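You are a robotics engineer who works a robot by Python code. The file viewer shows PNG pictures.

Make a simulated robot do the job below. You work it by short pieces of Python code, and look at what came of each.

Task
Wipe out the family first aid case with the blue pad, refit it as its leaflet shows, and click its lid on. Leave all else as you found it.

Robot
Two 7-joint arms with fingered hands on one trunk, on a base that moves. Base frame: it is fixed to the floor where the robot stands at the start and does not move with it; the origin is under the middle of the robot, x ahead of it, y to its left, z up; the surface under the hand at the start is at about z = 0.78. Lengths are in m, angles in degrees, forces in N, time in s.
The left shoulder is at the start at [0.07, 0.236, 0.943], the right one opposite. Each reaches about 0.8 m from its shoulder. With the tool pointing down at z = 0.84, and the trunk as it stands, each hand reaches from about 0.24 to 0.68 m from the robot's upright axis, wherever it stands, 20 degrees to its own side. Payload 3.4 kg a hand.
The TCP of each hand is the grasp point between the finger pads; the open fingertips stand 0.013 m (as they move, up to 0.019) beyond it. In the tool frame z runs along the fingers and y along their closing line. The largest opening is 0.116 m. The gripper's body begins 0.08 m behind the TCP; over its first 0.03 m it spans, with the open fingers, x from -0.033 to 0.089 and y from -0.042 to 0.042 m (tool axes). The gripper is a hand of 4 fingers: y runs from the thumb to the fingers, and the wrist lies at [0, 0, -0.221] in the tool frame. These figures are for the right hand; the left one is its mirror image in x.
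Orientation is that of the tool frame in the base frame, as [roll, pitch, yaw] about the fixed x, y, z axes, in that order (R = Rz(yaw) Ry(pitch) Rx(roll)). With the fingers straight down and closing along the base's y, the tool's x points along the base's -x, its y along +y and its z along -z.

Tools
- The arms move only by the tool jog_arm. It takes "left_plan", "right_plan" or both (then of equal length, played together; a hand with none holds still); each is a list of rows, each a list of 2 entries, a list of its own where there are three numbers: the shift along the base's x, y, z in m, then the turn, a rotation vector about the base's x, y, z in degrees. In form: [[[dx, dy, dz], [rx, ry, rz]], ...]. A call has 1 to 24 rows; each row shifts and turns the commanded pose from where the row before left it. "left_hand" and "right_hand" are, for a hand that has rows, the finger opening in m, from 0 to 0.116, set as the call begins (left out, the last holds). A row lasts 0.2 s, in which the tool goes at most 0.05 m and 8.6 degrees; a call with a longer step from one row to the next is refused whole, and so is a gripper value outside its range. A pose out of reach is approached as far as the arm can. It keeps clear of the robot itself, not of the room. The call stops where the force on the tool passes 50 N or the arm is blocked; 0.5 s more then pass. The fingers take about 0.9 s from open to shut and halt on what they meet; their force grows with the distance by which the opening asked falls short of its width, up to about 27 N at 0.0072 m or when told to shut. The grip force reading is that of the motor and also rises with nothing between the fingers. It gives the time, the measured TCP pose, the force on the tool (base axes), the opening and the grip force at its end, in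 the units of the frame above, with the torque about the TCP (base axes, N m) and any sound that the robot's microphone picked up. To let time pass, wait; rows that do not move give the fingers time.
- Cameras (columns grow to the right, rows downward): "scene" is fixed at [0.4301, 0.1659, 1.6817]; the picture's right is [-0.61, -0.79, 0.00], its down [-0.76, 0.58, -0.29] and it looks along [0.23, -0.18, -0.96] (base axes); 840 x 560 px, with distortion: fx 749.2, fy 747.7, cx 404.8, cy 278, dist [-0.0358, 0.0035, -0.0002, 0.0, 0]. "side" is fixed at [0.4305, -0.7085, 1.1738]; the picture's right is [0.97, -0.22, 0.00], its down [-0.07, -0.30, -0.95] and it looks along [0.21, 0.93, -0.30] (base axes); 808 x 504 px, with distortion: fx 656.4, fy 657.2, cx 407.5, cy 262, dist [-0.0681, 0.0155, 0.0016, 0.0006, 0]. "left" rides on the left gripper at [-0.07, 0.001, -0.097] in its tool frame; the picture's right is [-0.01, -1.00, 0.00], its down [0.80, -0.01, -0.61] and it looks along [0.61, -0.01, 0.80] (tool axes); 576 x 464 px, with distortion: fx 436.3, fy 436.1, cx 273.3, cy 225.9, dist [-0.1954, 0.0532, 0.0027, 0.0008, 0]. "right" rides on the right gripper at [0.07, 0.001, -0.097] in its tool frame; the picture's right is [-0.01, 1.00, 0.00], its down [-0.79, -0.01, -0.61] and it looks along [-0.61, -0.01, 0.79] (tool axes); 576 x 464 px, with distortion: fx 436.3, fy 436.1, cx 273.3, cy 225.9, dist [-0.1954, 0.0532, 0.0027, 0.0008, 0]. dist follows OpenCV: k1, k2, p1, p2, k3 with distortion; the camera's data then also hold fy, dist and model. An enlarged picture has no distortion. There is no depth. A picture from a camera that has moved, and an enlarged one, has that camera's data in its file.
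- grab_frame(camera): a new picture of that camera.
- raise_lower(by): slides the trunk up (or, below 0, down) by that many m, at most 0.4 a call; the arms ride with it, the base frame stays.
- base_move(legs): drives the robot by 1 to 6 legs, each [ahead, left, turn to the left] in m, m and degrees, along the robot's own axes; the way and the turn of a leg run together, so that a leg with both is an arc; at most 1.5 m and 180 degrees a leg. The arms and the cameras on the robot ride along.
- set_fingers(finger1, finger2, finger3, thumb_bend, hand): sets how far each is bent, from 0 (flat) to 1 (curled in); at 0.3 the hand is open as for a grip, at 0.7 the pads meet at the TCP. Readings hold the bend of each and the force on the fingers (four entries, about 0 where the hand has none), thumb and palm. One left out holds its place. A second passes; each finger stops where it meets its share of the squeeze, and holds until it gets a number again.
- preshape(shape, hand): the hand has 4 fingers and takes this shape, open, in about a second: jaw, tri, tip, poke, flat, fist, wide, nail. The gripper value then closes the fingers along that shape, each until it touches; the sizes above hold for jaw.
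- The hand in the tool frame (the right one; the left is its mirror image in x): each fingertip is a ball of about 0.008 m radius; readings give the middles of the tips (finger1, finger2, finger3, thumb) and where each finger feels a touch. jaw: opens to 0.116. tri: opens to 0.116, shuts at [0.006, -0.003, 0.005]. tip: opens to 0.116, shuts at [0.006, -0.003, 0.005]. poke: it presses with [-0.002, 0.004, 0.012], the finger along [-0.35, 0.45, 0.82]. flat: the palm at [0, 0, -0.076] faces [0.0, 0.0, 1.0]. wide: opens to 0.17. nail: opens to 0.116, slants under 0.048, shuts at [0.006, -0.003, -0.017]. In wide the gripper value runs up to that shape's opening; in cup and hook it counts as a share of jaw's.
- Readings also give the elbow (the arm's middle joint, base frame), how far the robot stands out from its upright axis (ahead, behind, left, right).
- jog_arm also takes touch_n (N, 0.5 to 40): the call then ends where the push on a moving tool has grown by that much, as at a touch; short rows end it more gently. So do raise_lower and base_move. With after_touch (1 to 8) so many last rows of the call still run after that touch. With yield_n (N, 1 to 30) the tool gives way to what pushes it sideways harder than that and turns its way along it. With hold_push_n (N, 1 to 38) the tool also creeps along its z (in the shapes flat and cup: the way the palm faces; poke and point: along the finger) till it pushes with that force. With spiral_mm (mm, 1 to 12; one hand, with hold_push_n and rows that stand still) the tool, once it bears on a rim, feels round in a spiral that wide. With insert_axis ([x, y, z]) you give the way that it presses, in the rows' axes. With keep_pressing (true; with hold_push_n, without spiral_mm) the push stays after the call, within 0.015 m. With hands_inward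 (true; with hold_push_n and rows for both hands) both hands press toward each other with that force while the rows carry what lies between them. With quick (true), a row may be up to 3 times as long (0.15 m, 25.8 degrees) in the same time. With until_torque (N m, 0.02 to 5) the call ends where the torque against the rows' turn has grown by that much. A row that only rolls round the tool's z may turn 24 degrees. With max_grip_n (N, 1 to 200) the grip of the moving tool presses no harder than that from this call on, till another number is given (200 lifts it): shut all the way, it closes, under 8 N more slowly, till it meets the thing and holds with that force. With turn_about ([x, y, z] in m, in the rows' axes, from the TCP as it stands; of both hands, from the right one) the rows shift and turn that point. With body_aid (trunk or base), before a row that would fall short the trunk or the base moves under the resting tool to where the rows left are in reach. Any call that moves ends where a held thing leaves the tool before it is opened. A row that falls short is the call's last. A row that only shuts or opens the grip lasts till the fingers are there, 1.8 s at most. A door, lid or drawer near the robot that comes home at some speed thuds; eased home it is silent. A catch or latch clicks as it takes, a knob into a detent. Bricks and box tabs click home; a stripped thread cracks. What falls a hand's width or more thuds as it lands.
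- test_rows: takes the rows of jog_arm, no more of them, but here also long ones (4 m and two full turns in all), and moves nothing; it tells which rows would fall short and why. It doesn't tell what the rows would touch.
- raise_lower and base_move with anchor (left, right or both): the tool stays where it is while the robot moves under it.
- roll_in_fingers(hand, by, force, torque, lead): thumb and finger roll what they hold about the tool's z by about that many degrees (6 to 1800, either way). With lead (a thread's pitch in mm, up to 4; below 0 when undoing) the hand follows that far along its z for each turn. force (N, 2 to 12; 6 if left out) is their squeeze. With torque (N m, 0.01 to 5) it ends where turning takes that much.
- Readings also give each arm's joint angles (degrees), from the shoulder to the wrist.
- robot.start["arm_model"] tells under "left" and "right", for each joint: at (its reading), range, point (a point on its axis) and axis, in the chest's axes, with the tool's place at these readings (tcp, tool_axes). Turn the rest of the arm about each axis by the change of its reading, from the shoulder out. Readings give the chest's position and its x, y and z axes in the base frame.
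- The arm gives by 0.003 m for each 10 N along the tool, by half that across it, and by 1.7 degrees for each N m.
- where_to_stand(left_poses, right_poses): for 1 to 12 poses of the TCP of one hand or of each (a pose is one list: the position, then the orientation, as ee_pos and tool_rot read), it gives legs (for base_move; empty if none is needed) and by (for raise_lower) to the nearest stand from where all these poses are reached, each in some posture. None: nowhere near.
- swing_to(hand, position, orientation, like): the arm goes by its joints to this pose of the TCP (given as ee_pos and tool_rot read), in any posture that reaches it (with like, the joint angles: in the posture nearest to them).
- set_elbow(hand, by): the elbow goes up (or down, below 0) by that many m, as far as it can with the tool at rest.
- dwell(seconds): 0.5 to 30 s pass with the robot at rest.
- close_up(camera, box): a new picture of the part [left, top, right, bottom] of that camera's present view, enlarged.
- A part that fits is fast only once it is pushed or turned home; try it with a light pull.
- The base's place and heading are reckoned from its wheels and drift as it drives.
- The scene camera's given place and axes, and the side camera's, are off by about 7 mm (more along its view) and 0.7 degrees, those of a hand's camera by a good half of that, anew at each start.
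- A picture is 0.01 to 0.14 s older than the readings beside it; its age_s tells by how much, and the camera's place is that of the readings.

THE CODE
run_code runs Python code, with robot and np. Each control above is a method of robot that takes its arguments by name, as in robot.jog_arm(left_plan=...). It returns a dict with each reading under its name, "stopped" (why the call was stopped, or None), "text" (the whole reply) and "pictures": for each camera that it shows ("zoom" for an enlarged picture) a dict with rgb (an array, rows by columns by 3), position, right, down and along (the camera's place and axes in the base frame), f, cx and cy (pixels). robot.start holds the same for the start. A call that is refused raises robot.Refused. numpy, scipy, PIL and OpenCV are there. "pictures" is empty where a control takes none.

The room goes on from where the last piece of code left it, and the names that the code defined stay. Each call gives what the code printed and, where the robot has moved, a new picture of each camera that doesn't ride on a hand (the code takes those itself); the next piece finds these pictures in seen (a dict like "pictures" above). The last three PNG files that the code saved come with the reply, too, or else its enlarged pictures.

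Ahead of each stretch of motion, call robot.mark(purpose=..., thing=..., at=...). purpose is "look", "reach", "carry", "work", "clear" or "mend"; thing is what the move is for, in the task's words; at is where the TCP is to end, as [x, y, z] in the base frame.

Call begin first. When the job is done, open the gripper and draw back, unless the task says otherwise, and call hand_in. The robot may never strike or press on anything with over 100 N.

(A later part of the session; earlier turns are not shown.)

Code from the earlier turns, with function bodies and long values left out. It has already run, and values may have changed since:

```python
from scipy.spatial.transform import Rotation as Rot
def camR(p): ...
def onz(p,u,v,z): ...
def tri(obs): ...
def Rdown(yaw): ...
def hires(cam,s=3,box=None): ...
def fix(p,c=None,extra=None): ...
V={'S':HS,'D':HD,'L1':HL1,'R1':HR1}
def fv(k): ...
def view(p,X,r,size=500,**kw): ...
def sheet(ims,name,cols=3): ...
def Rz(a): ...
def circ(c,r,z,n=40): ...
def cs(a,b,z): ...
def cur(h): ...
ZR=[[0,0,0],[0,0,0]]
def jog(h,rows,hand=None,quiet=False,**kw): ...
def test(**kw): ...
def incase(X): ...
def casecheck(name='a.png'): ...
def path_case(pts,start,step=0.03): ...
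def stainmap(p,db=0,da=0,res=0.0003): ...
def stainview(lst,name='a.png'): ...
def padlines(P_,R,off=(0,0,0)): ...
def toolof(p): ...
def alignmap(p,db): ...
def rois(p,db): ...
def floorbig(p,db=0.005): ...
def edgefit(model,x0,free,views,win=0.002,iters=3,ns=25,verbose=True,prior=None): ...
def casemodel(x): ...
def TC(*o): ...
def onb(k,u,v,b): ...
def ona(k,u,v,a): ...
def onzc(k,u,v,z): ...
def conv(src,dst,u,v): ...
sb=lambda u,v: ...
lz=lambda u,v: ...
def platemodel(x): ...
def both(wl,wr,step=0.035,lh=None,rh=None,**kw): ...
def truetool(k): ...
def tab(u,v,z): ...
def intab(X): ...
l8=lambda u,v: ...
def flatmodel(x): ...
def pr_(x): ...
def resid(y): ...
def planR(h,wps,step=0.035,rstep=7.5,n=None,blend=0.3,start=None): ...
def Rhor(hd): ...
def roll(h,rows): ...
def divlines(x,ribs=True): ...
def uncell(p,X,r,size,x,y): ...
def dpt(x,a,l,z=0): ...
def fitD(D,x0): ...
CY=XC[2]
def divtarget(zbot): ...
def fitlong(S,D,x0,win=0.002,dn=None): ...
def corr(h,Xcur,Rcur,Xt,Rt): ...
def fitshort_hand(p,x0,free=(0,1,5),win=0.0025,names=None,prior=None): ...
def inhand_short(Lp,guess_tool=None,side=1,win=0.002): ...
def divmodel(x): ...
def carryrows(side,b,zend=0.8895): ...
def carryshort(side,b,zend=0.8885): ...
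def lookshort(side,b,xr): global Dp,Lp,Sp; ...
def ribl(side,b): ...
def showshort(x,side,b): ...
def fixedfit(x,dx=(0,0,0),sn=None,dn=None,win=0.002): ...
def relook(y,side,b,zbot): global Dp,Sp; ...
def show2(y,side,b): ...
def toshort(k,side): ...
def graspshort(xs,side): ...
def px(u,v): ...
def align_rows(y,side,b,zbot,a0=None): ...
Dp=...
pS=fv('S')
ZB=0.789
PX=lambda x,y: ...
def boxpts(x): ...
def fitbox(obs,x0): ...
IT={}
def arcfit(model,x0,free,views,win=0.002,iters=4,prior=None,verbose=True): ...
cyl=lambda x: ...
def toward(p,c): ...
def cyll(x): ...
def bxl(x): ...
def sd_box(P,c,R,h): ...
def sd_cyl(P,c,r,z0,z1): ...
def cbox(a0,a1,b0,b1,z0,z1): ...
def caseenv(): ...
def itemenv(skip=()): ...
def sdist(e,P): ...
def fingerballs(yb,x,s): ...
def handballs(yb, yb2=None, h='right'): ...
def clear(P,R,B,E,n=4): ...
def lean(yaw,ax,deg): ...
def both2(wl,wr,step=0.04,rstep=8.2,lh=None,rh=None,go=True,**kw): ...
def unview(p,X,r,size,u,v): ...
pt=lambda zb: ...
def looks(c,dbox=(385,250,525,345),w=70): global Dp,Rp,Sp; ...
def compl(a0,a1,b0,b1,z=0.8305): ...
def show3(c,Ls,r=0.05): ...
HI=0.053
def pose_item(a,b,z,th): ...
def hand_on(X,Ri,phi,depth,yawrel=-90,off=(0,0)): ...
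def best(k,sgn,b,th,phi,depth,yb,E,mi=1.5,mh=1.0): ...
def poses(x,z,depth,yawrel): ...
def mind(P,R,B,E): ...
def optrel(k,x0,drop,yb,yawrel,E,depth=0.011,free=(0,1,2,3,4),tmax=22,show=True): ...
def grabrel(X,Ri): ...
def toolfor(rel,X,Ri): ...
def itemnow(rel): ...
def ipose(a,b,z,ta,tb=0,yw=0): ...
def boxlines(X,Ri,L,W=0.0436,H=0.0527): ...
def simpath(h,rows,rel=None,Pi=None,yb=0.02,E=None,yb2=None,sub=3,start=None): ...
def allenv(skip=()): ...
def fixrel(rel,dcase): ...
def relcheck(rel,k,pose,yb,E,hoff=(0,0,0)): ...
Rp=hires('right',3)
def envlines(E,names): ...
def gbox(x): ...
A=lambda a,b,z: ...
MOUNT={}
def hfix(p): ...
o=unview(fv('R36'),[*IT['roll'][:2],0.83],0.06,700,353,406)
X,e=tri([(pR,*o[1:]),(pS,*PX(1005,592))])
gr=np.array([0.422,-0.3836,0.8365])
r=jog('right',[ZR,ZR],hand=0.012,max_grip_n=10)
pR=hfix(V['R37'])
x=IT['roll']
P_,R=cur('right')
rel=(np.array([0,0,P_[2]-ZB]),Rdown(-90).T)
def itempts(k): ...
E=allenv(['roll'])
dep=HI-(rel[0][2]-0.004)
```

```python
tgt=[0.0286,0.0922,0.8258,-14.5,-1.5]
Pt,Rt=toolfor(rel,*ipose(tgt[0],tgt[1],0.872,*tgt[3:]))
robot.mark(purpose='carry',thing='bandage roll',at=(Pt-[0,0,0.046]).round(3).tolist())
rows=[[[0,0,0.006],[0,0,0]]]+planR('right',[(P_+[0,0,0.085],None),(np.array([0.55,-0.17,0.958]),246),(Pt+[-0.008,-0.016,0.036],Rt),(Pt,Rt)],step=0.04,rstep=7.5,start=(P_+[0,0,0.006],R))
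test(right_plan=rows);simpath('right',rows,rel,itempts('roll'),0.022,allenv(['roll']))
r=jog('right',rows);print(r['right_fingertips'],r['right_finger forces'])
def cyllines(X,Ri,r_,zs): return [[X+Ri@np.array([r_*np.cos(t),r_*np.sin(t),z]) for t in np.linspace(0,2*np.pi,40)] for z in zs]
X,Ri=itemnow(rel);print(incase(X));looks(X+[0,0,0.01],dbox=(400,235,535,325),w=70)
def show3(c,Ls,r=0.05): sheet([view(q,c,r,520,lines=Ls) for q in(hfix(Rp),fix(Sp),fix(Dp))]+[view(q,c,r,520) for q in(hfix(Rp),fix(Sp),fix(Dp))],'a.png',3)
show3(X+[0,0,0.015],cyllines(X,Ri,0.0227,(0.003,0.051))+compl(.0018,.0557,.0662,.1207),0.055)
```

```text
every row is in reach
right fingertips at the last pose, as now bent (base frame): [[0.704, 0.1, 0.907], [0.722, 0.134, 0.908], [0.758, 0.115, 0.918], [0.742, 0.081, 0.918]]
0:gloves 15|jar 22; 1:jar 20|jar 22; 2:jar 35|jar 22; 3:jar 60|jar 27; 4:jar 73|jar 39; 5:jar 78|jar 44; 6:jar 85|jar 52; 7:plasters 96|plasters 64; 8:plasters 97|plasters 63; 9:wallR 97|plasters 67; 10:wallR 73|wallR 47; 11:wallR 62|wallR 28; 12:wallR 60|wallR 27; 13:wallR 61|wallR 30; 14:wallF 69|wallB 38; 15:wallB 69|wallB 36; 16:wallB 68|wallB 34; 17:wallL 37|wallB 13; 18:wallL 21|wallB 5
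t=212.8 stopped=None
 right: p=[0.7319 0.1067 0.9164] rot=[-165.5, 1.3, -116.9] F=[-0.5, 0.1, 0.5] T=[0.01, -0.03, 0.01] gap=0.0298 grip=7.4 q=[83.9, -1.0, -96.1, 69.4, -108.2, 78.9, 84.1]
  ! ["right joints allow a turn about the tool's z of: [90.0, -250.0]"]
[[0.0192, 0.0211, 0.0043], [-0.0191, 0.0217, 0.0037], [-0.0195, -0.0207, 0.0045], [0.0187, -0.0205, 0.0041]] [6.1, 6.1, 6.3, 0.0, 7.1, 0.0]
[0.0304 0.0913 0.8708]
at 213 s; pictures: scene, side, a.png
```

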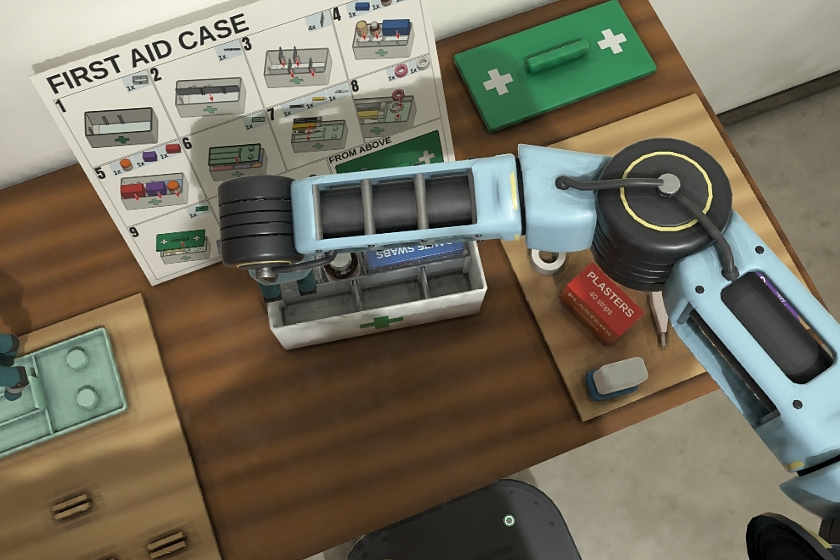

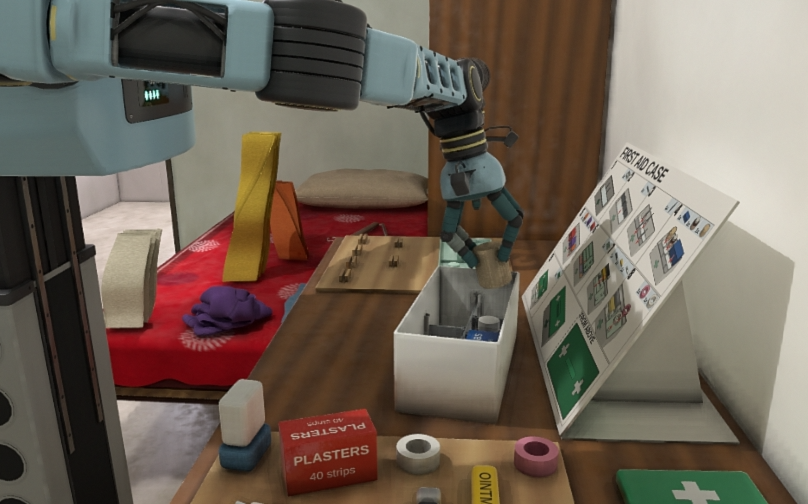

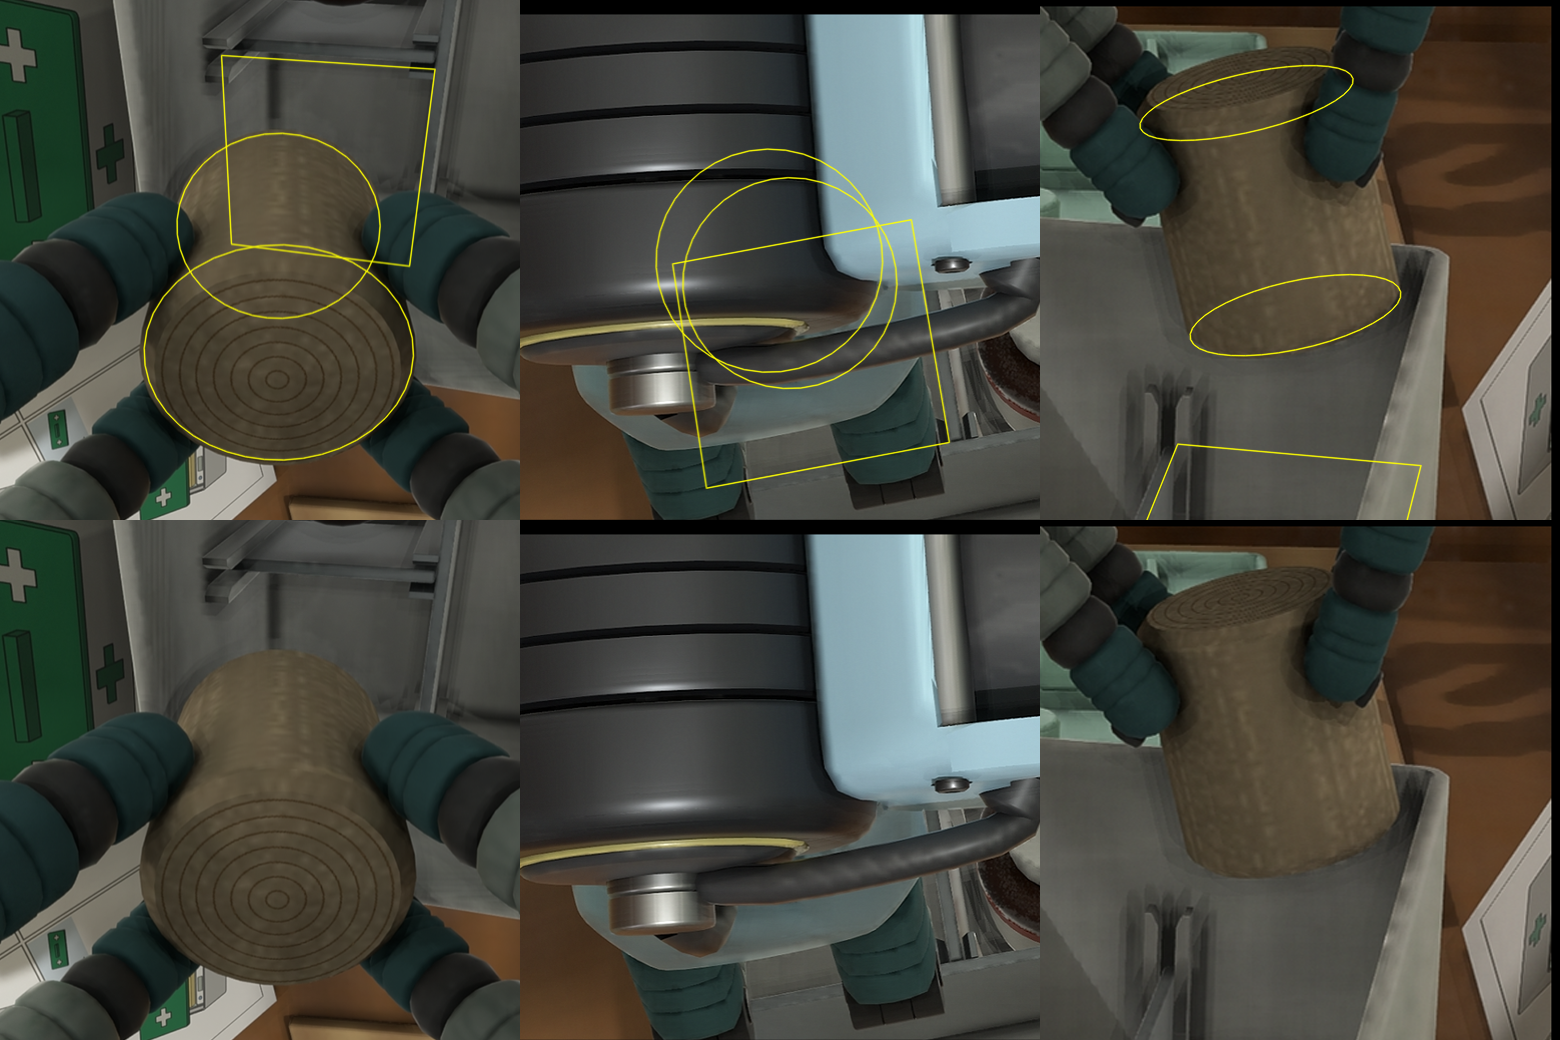

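```python
P_,R=cur('right');B=handballs(0.021);bl=[(P_+R@b_[:3],b_[3]) for b_ in B[:56] if b_[1]>0][::2]
def camtcp(p):
    q=fix(p);P_,R=toolof(p);return q['position']-R@MOUNT[p['cam']][0]
print(incase(P_),incase(camtcp(Rp)),incase(Pt))
Ls=envlines(caseenv(),['b1','b1w','b1r','long'])
sheet([view(fix(Sp),P_+R@np.array([0,0.03,-0.04]),0.045,700,balls=bl),view(hfix(Rp),cs(0.028,0.07,0.83),0.045,700,lines=Ls)],'a.png',2)
```

```text
[0.0186 0.0902 0.9164] [0.0178 0.0915 0.9144] [0.0168 0.091  0.9176]
at 213 s; pictures: a.png
```

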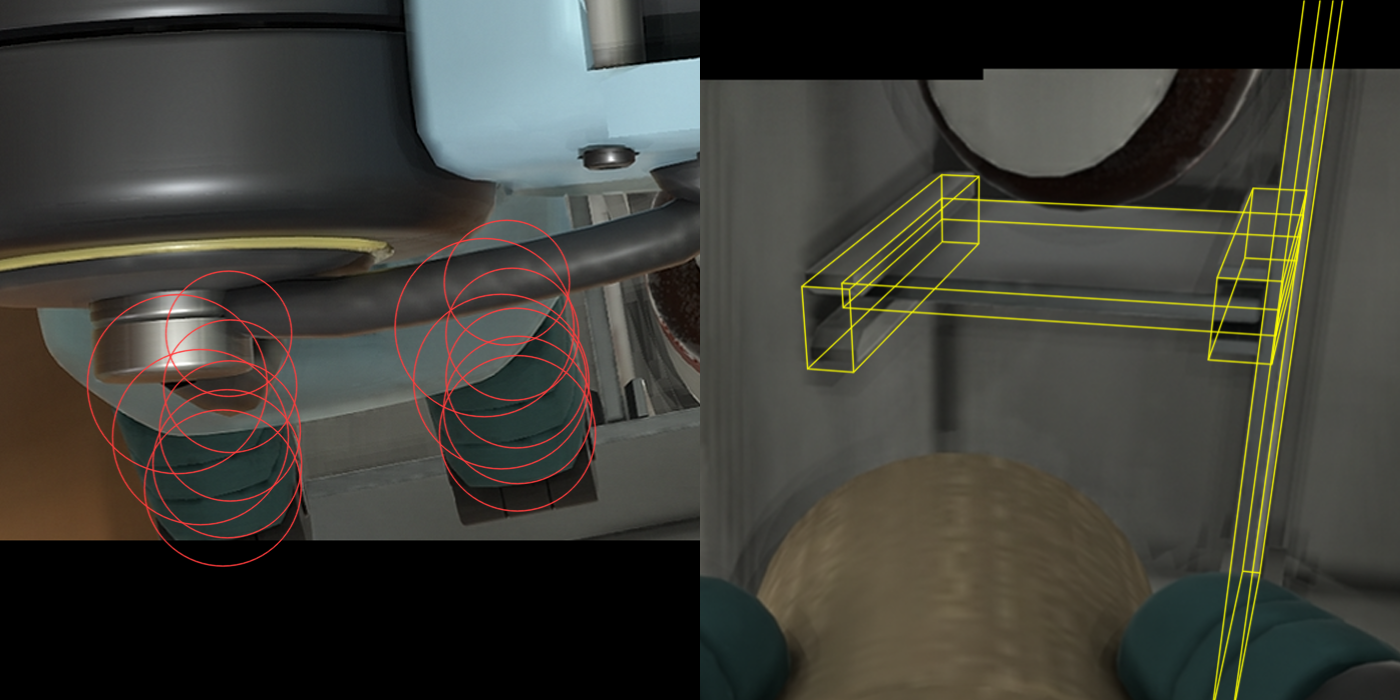

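```python
dz=tgt[2]-0.8705
r=jog('right',[[A(-1.2,0,-10),[0,0,0]],[A(0,0,-14),[0,0,0]]],quiet=True)
r=jog('right',[[[0,0,(dz+0.024)/3],[0,0,0]]]*3,touch_n=2.5);print(r['right_finger forces'],incase(itemnow(rel)[0]))
if r['stopped'] is None:
    robot.mark(purpose='clear',thing='bandage roll',at=(cur('right')[0]+[0,0,0.06]).round(3).tolist())
    r=jog('right',[ZR,ZR],hand=0.037);print(r['right_fingertips'],r['right_finger forces'])
X,Ri=ipose(0.029,0.093,0.7848,0);looks(X+[0,0,0.06],dbox=(400,255,535,345),w=70)
show3(X+[0,0,0.055],cyllines(X,Ri,0.0227,(0.051,)),0.055)
```

```text
! ["right joints allow a turn about the tool's z of: [90.0, -250.0]"]
t=215.3 stopped=None
 right: p=[0.7295 0.1071 0.8726] rot=[-165.6, 1.3, -117.0] F=[0.3, -0.6, -1.0] T=[0.01, -0.02, 0.04] gap=0.0296 grip=7.6 q=[79.6, -2.2, -99.1, 66.5, -111.0, 74.6, 84.5]
  ! ["right joints allow a turn about the tool's z of: [90.0, -250.0]"]
[6.6, 6.2, 6.6, 0.0, 7.1, 0.0] [0.028  0.0905 0.827 ]
t=216.8 stopped=None
 right: p=[0.7295 0.1071 0.8726] rot=[-165.5, 1.5, -116.9] F=[0.6, -0.6, 1.1] T=[0.01, 0.01, -0.03] gap=0.0366 grip=0.1 q=[79.6, -2.2, -99.1, 66.5, -111.0, 74.6, 84.5]
  ! ["right joints allow a turn about the tool's z of: [90.0, -250.0]"]
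[[0.0192, 0.0262, 0.0052], [-0.019, 0.0258, 0.005], [-0.0183, -0.0272, 0.0049], [0.0194, -0.0257, 0.0041]] [0.0, 0.0, 0.1, 0.1, 0.0, 0.0]
at 217 s; pictures: scene, side, a.png
```

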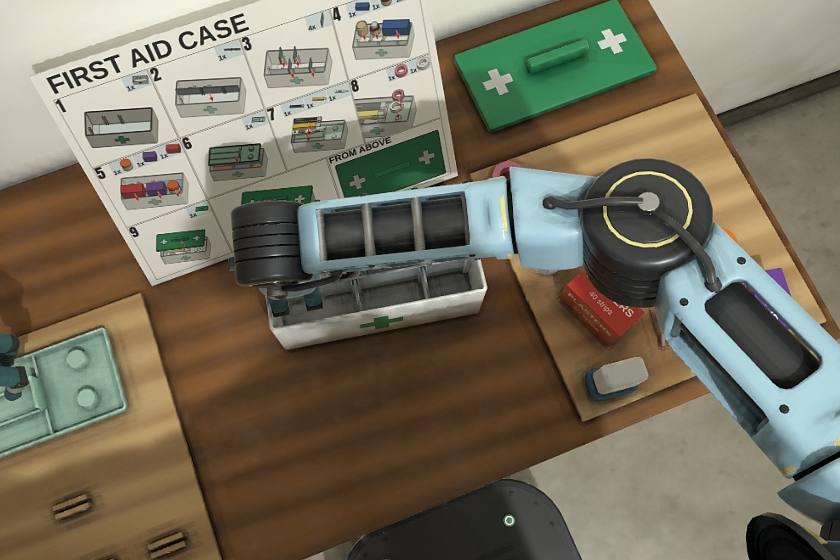

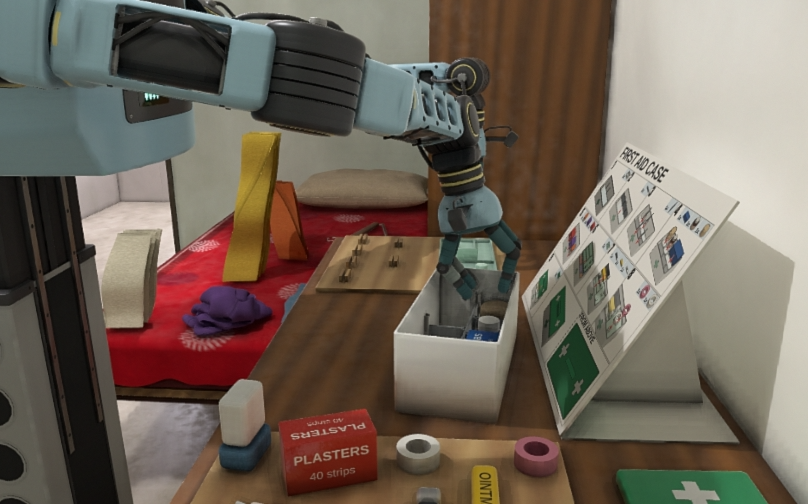

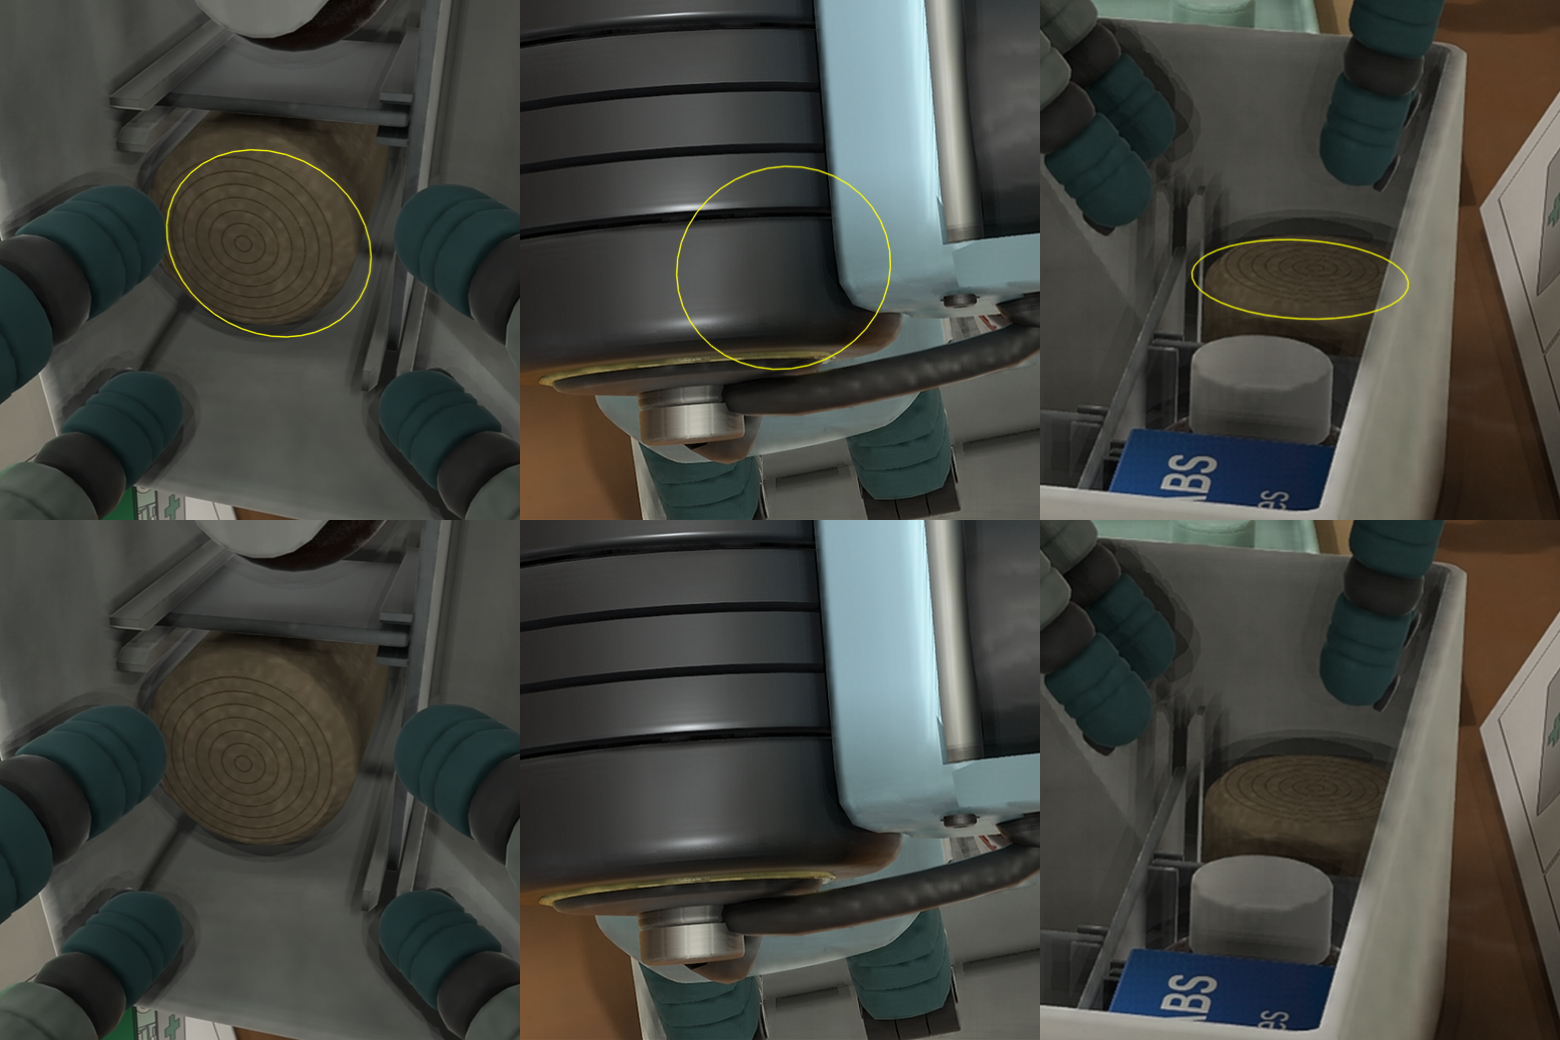

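```python
IT['roll']=np.r_[cs(0.032,0.092,0)[:2],0.0191,0.0553,0.0227,0,0.7848]
Gg=np.array([-0.019,0,0.004]);x=IT['gloves'];Rg=lean(x[2]+270,'y',12)
pin=np.array([x[0]+0.0002,x[1]+0.001,0.8318]);gg=pin-Rg@Gg
E=allenv(['gloves']);print(clear(gg,Rg,handballs(0.049),E),clear(gg,Rg,handballs(0.049),{'g':itemenv()['gloves']}))
for z in(0.839,0.841):
    R=lean(CY,'y',12);g=cs(-0.0285,-0.0194,z)-R@Gg;print(z,clear(g,R,handballs(0.044),E),clear(g,R,handballs(0.007,0.0405),E))
P_,R=cur('right')
rows=planR('right',[(P_+[-0.002,-0.002,0.058],None),(np.array([0.53,-0.13,0.94]),244),(gg+[0.008,0.012,0.085],Rg),(gg+[0,0,0.045],Rg)],step=0.044,rstep=8);test(right_plan=rows);simpath('right',rows,yb=0.026,E=allenv());simpath('right',rows,yb=0.049,E=allenv())
```

```text
{'jar': 15.0, 'plasters': 125.8, 'pad': 132.2, 'wallF': 283.8} {'g': 4.9}
0.839 {'f1': -0.5, 'f2': -0.5, 'gauze': 1.1, 'cap': 5.2} {'f1': -0.5, 'f2': -0.5, 'gauze': 1.1, 'wallF': 8.0}
0.841 {'f1': 1.5, 'f2': 1.5, 'gauze': 3.1, 'cap': 6.7} {'f1': 1.5, 'f2': 1.5, 'gauze': 3.1, 'wallF': 8.5}
every row is in reach
right fingertips at the last pose, as now bent (base frame): [[0.311, -0.337, 0.883], [0.329, -0.305, 0.875], [0.375, -0.33, 0.875], [0.357, -0.362, 0.884]]
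0:wallL 4; 1:wallL 17; 2:wallF 46; 3:wallF 42; 4:wallF 40; 5:wallF 40; 6:wallR 41; 7:wallF 43; 8:wallR 58; 9:plasters 84; 10:pad 77; 11:pad 70; 12:pad 73; 13:jar 73; 14:gloves 69; 15:gloves 42; 16:gloves 27
0:wallB 1; 1:wallL 13; 2:wallF 30; 3:wallF 31; 4:wallF 32; 5:wallF 36; 6:wallF 41; 7:wallR 48; 8:wallR 59; 9:pad 73; 10:pad 64; 11:pad 60; 12:pad 65; 13:jar 70; 14:jar 67; 15:gloves 44; 16:gloves 29
at 217 s; pictures: scene, side
```

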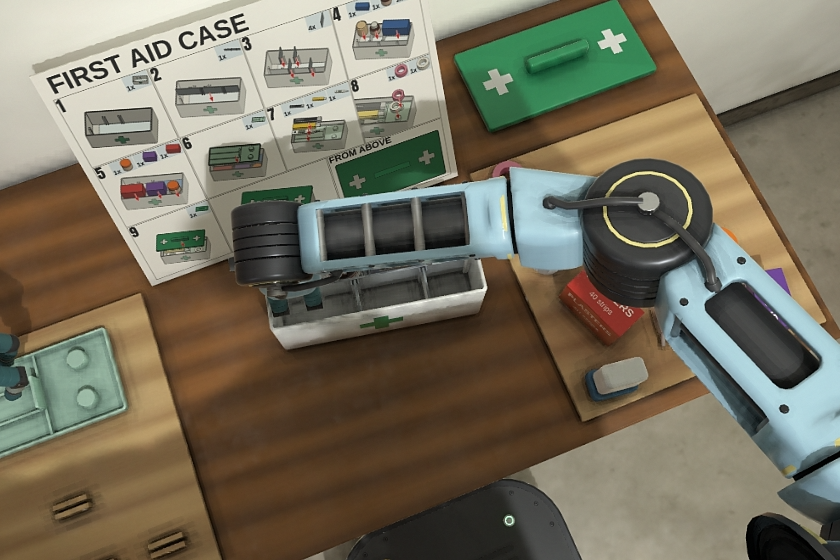

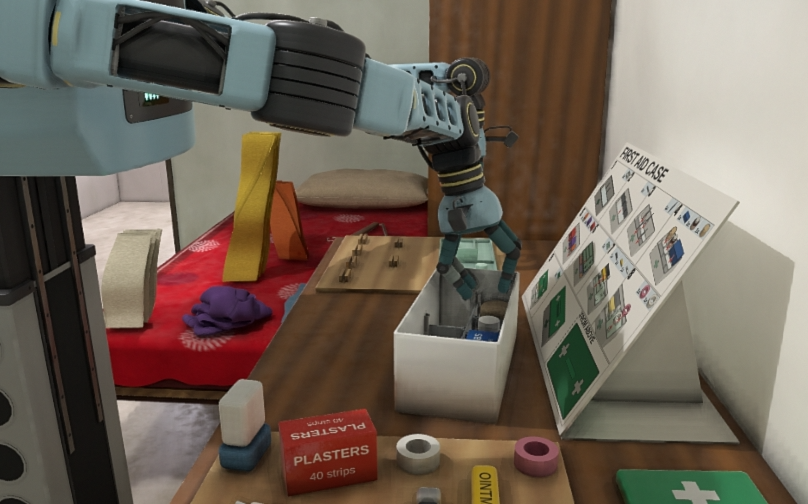

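```python
robot.mark(purpose='reach',thing='gloves box',at=gg.round(3).tolist())
r=jog('right',rows[:1],quiet=True)
r=jog('right',rows[1:],hand=0.084)
V['R38']=hires('right',2);pR=hfix(V['R38']);P_,R=cur('right');x=IT['gloves'].copy();x[:2]=pin[:2];x[5]=0.0527
print(P_-camtcp(V['R38']))
sheet([view(pR,[*x[:2],0.83],0.07,800,lines=bxl(x),balls=[(P_+R@np.array(t_),0.008) for t_ in r['right_fingertips']])],'a.png',1)
```

```text
! ["right joints allow a turn about the tool's z of: [90.0, -250.0]"]
t=222.2 stopped=None
 right: p=[ 0.3419 -0.3334  0.884 ] rot=[179.9, -12.0, -118.7] F=[0.9, -0.2, 0.3] T=[0.04, -0.03, -0.03] gap=0.0853 grip=0.0 q=[81.4, 107.4, -104.6, 129.0, -112.7, 78.0, 38.5]
  ! ["right joints allow a turn about the tool's z of: [130.0, -210.0]"]
[-0.0026 -0.0006  0.0011]
at 222 s; pictures: scene, side, a.png
```

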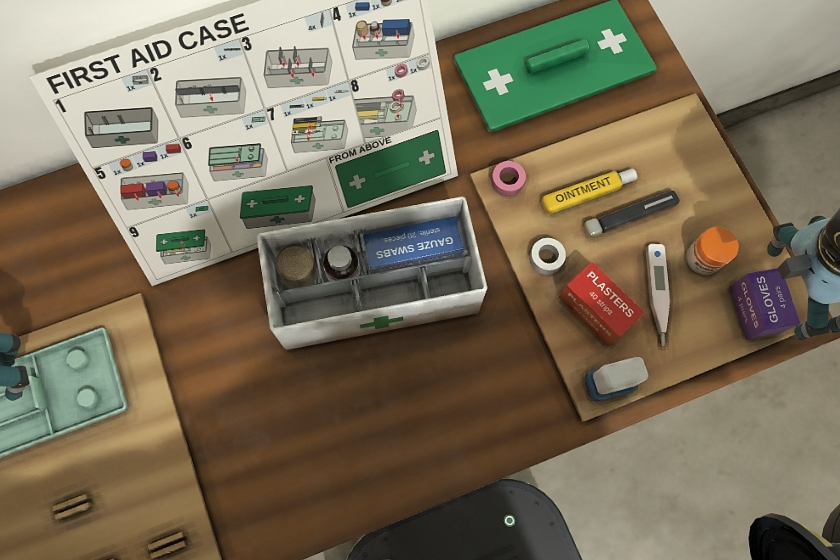

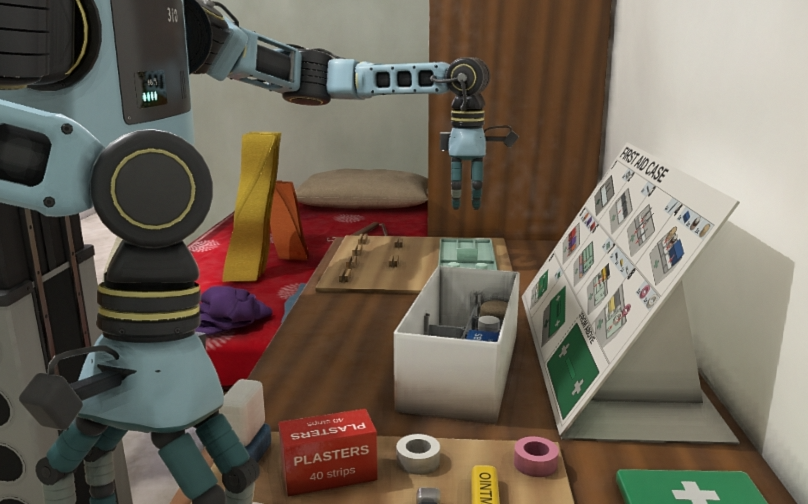

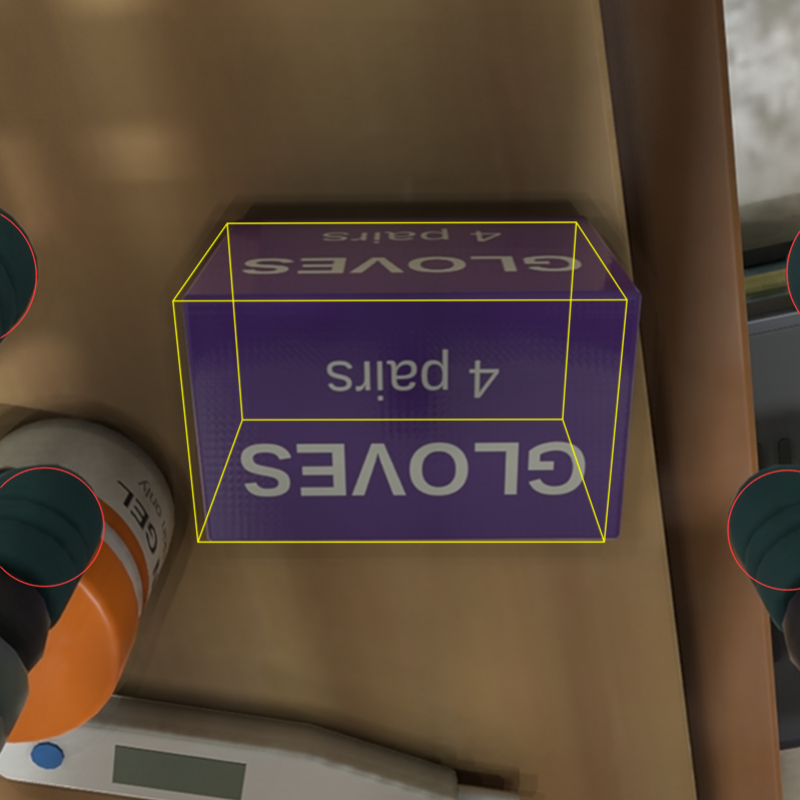

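```python
P_,R=cur('right');g2=gg+Rg@np.array([0.0005,0.0018,0]);g2[2]=gg[2]
r=jog('right',planR('right',[(g2+[0,0,0.015],Rg),(g2,Rg)],step=0.02))
r=jog('right',[ZR,ZR],hand=0.055,max_grip_n=10);print(r['right_fingertips'],r['right_finger forces'])
V['R39']=hires('right',2);pR=hfix(V['R39']);P_,R=cur('right')
sheet([view(pR,[*x[:2],0.83],0.07,800,lines=bxl(x),balls=[(P_+R@np.array(t_),0.008) for t_ in r['right_fingertips']])],'a.png',1)
```

```text
t=223.5 stopped=None
 right: p=[ 0.3428 -0.333   0.8402] rot=[-179.8, -12.1, -119.2] F=[0.5, 0.9, 0.6] T=[-0.02, -0.01, -0.01] gap=0.0853 grip=0.1 q=[77.2, 103.0, -109.4, 125.2, -117.5, 70.2, 43.0]
  ! ["right joints allow a turn about the tool's z of: [130.0, -210.0]"]
t=225.4 stopped=None
 right: p=[ 0.3429 -0.3331  0.84  ] rot=[-179.8, -12.1, -119.2] F=[0.2, 0.3, -1.2] T=[0.0, 0.0, -0.04] gap=0.0585 grip=0.2 q=[77.2, 102.9, -109.4, 125.2, -117.5, 70.2, 43.0]
  ! ["right joints allow a turn about the tool's z of: [130.0, -210.0]"]
[[0.0191, 0.0348, 0.0048], [-0.0185, 0.0408, 0.005], [-0.0192, -0.0407, 0.005], [0.0177, -0.0365, 0.0046]] [0.0, 6.2, 6.2, 0.0, 0.1, 0.0]
at 225 s; pictures: scene, side, a.png
```

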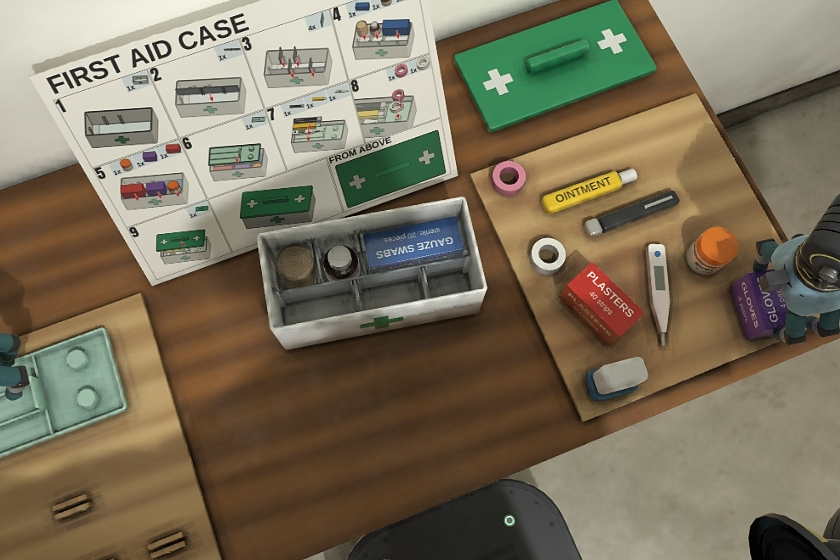

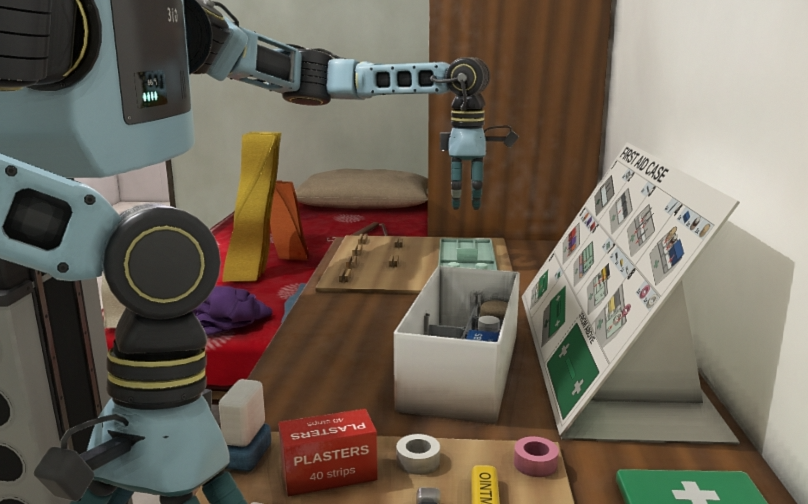

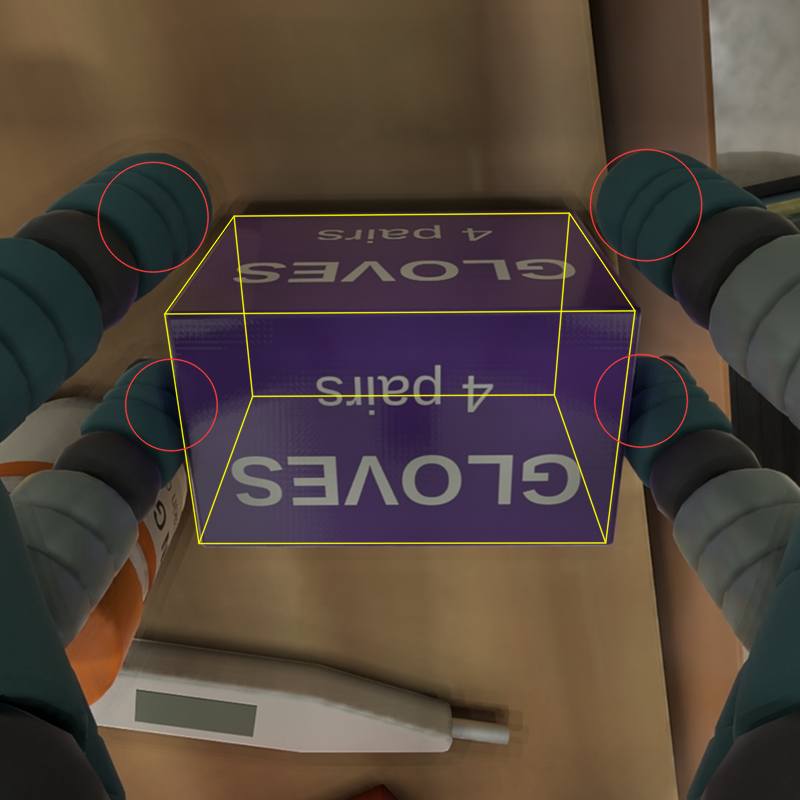

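```python
P_,R=cur('right')
Xi=np.array([*(pin[:2]+(Rg@np.array([0,0.0005,0]))[:2]),ZB]);rel=grabrel(Xi,Rz(IT['gloves'][2]-90));print(rel[0])
Pt,Rt=toolfor(rel,*ipose(-0.0283,-0.0194,0.852,0));print(Rt[:,0],Rt[:,2])
robot.mark(purpose='carry',thing='gloves box',at=(Pt-[0,0,0.056]).round(3).tolist())
rows=[[[0,0,0.006],[0,0,0]]]+planR('right',[(P_+[0,0,0.095],None),(np.array([0.50,-0.17,0.958]),lean(285,'y',12)),(Pt+[-0.004,-0.005,0.055],Rt),(Pt,Rt)],step=0.036,rstep=7.5,start=(P_+[0,0,0.006],R))
test(right_plan=rows);simpath('right',rows,rel,itempts('gloves'),0.036,allenv(['gloves']),yb2=0.041)
```

```text
[-0.0279 -0.0001  0.0462]
[ 0.8675 -0.451   0.2096] [ 0.1876 -0.0936 -0.9778]
every row is in reach
right fingertips at the last pose, as now bent (base frame): [[0.657, -0.017, 0.902], [0.621, -0.006, 0.894], [0.659, 0.067, 0.894], [0.689, 0.046, 0.902]]
0:jar 19|jar 24; 1:jar 23|jar 24; 2:jar 35|jar 24; 3:jar 60|jar 29; 4:jar 77|jar 44; 5:jar 81|jar 48; 6:jar 88|jar 50; 7:pad 93|pad 57; 8:pad 85|pad 48; 9:pad 84|pad 48; 10:pad 86|pad 56; 11:wallR 77|wallF 48; 12:wallR 62|wallF 28; 13:wallR 61|wallR 27; 14:wallF 64|wallF 27; 15:wallR 61|wallF 27; 16:wallF 61|wallF 27; 17:wallF 58|wallF 19; 18:wallF 30|wallF 5; 19:wallF 22|wallF 5
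at 225 s; pictures: scene, side
```

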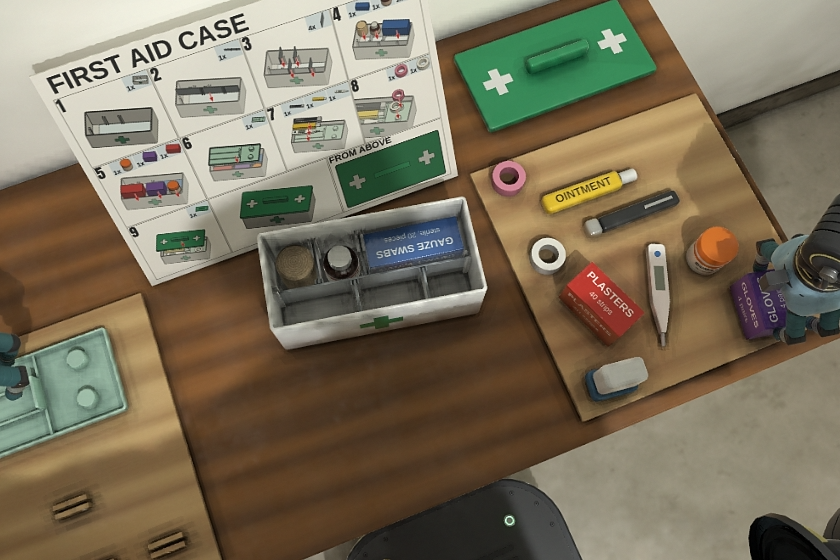

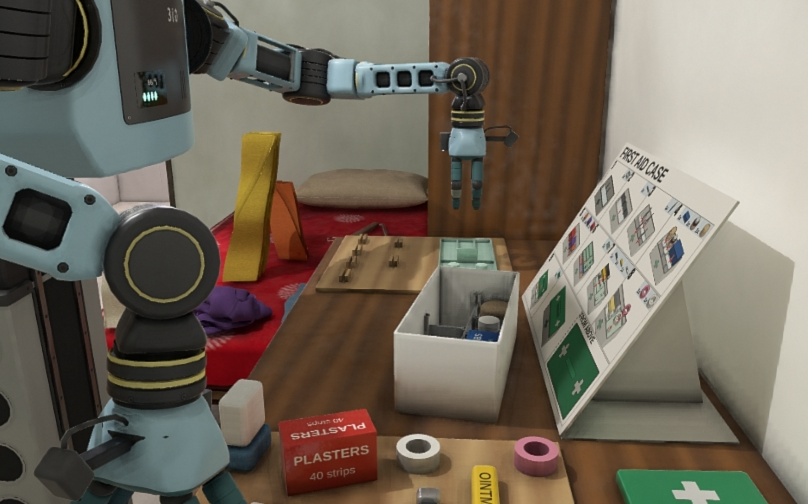

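```python
rows=[[[0,0,0.006],[0,0,0]]]+planR('right',[(P_+[0,0,0.095],None),(np.array([0.50,-0.17,0.958]),lean(285,'y',12)),(Pt+np.array(A(6,-2,56)),Rt),(Pt+np.array(A(2,0,12)),Rt)],step=0.036,rstep=7.5,start=(P_+[0,0,0.006],R))
r=jog('right',rows);print(r['right_fingertips'],r['right_finger forces'])
X,Ri=itemnow(rel);print(incase(X));looks(X+[0,0,0.01],dbox=(385,255,520,345),w=70);print(incase(cur('right')[0]),incase(camtcp(Rp)))
show3(X+[0,0,0.02],boxlines(X,Ri,0.071)+compl(-.0557,-.0012,-.06,.0212),0.06)
```

```text
t=230.6 stopped=None
 right: p=[0.6578 0.0219 0.9143] rot=[-179.7, -11.9, -27.5] F=[0.2, -1.2, -1.0] T=[0.01, 0.02, -0.03] gap=0.058 grip=0.0 q=[84.0, 22.0, -96.2, 97.7, -108.9, 81.6, -0.8]
  ! ["right joints allow a turn about the tool's z of: [200.0, -170.0]"]
[[0.0184, 0.0357, 0.0049], [-0.0186, 0.0395, 0.0044], [-0.0191, -0.04, 0.0051], [0.0177, -0.0365, 0.0046]] [0.0, 23.5, 23.5, 0.0, 0.0, 0.0]
[-0.0263 -0.0187  0.8634]
[-0.0086 -0.0191  0.9143] [-0.0084 -0.0202  0.9132]
at 231 s; pictures: scene, side, a.png
```

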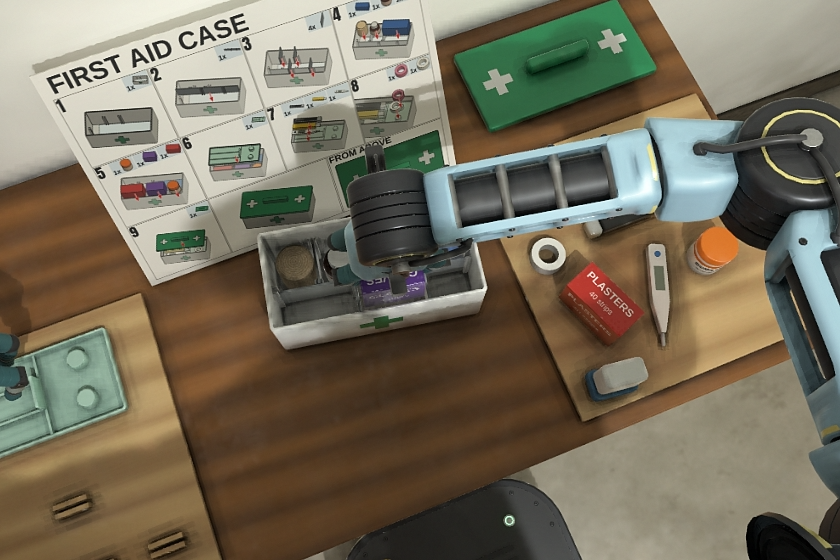

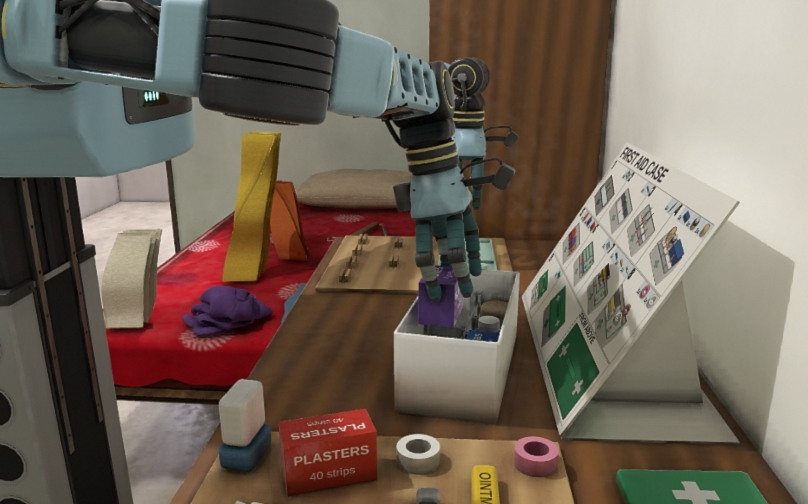

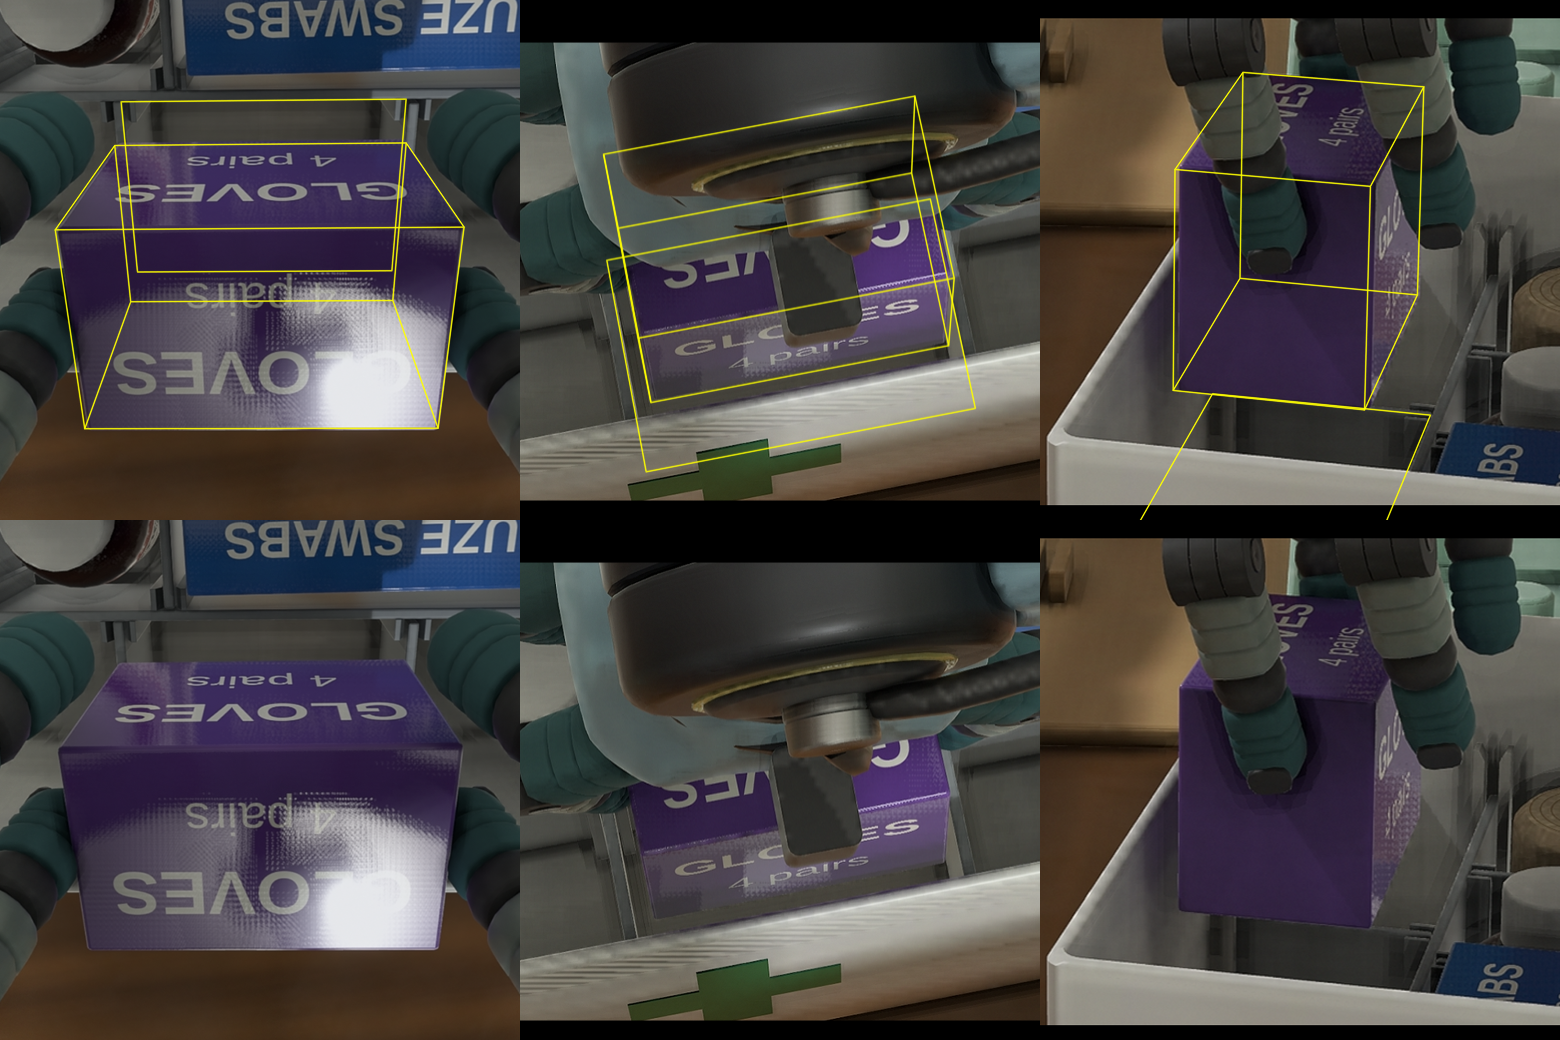

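```python
P_,R=cur('right');hz=(P_+R@np.array([-0.019,0,0.0047]))[2];print(hz,hz-X[2])
dz=0.8402-hz
r=jog('right',[[A(-3.2,-1.0,-10),[0,0,0]]],quiet=True) if False else None
rows=[[A(-3.2,-1.0,-10),[0,0,0]]]+[[[0,0,(dz+0.010)/5],[0,0,0]]]*5
r=jog('right',rows,touch_n=3);print(r['right_finger forces'],incase(itemnow(rel)[0]))
if r['stopped'] is None:
    robot.mark(purpose='clear',thing='gloves box',at=(cur('right')[0]+[0,0,0.07]).round(3).tolist())
    r=jog('right',[ZR,ZR],hand=0.074);print(r['right_fingertips'],r['right_finger forces'])
X,Ri=ipose(-0.0285,-0.0194,0.7848,0);looks(X+[0,0,0.06],dbox=(385,255,520,345),w=70)
show3(X+[0,0,0.055],boxlines(X,Ri,0.07),0.06)
```

```text
0.9057831912893333 0.04242106056932471
t=233.8 stopped=None
 right: p=[0.653  0.0222 0.8483] rot=[-179.7, -11.9, -27.6] F=[-1.2, -0.4, -0.7] T=[0.0, 0.01, 0.01] gap=0.058 grip=0.1 q=[79.4, 20.3, -101.9, 94.2, -113.9, 74.8, 0.6]
  ! ["right joints allow a turn about the tool's z of: [200.0, -170.0]"]
[0.0, 23.4, 23.5, 0.0, 0.0, 0.1] [-0.0307 -0.0206  0.7974]
t=235.3 stopped=None
 right: p=[0.6532 0.0225 0.8482] rot=[-179.7, -11.9, -27.6] F=[0.2, 0.3, -0.7] T=[0.0, 0.0, -0.03] gap=0.0712 grip=0.1 q=[79.3, 20.3, -101.9, 94.1, -113.9, 74.8, 0.6]
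  ! ["right joints allow a turn about the tool's z of: [200.0, -170.0]"]
[[0.0193, 0.0444, 0.0051], [-0.0186, 0.0395, 0.0044], [-0.0191, -0.04, 0.0051], [0.018, -0.0441, 0.0048]] [0.0, 13.2, 13.2, 0.1, 0.0, 0.1]
at 235 s; pictures: scene, side, a.png
```

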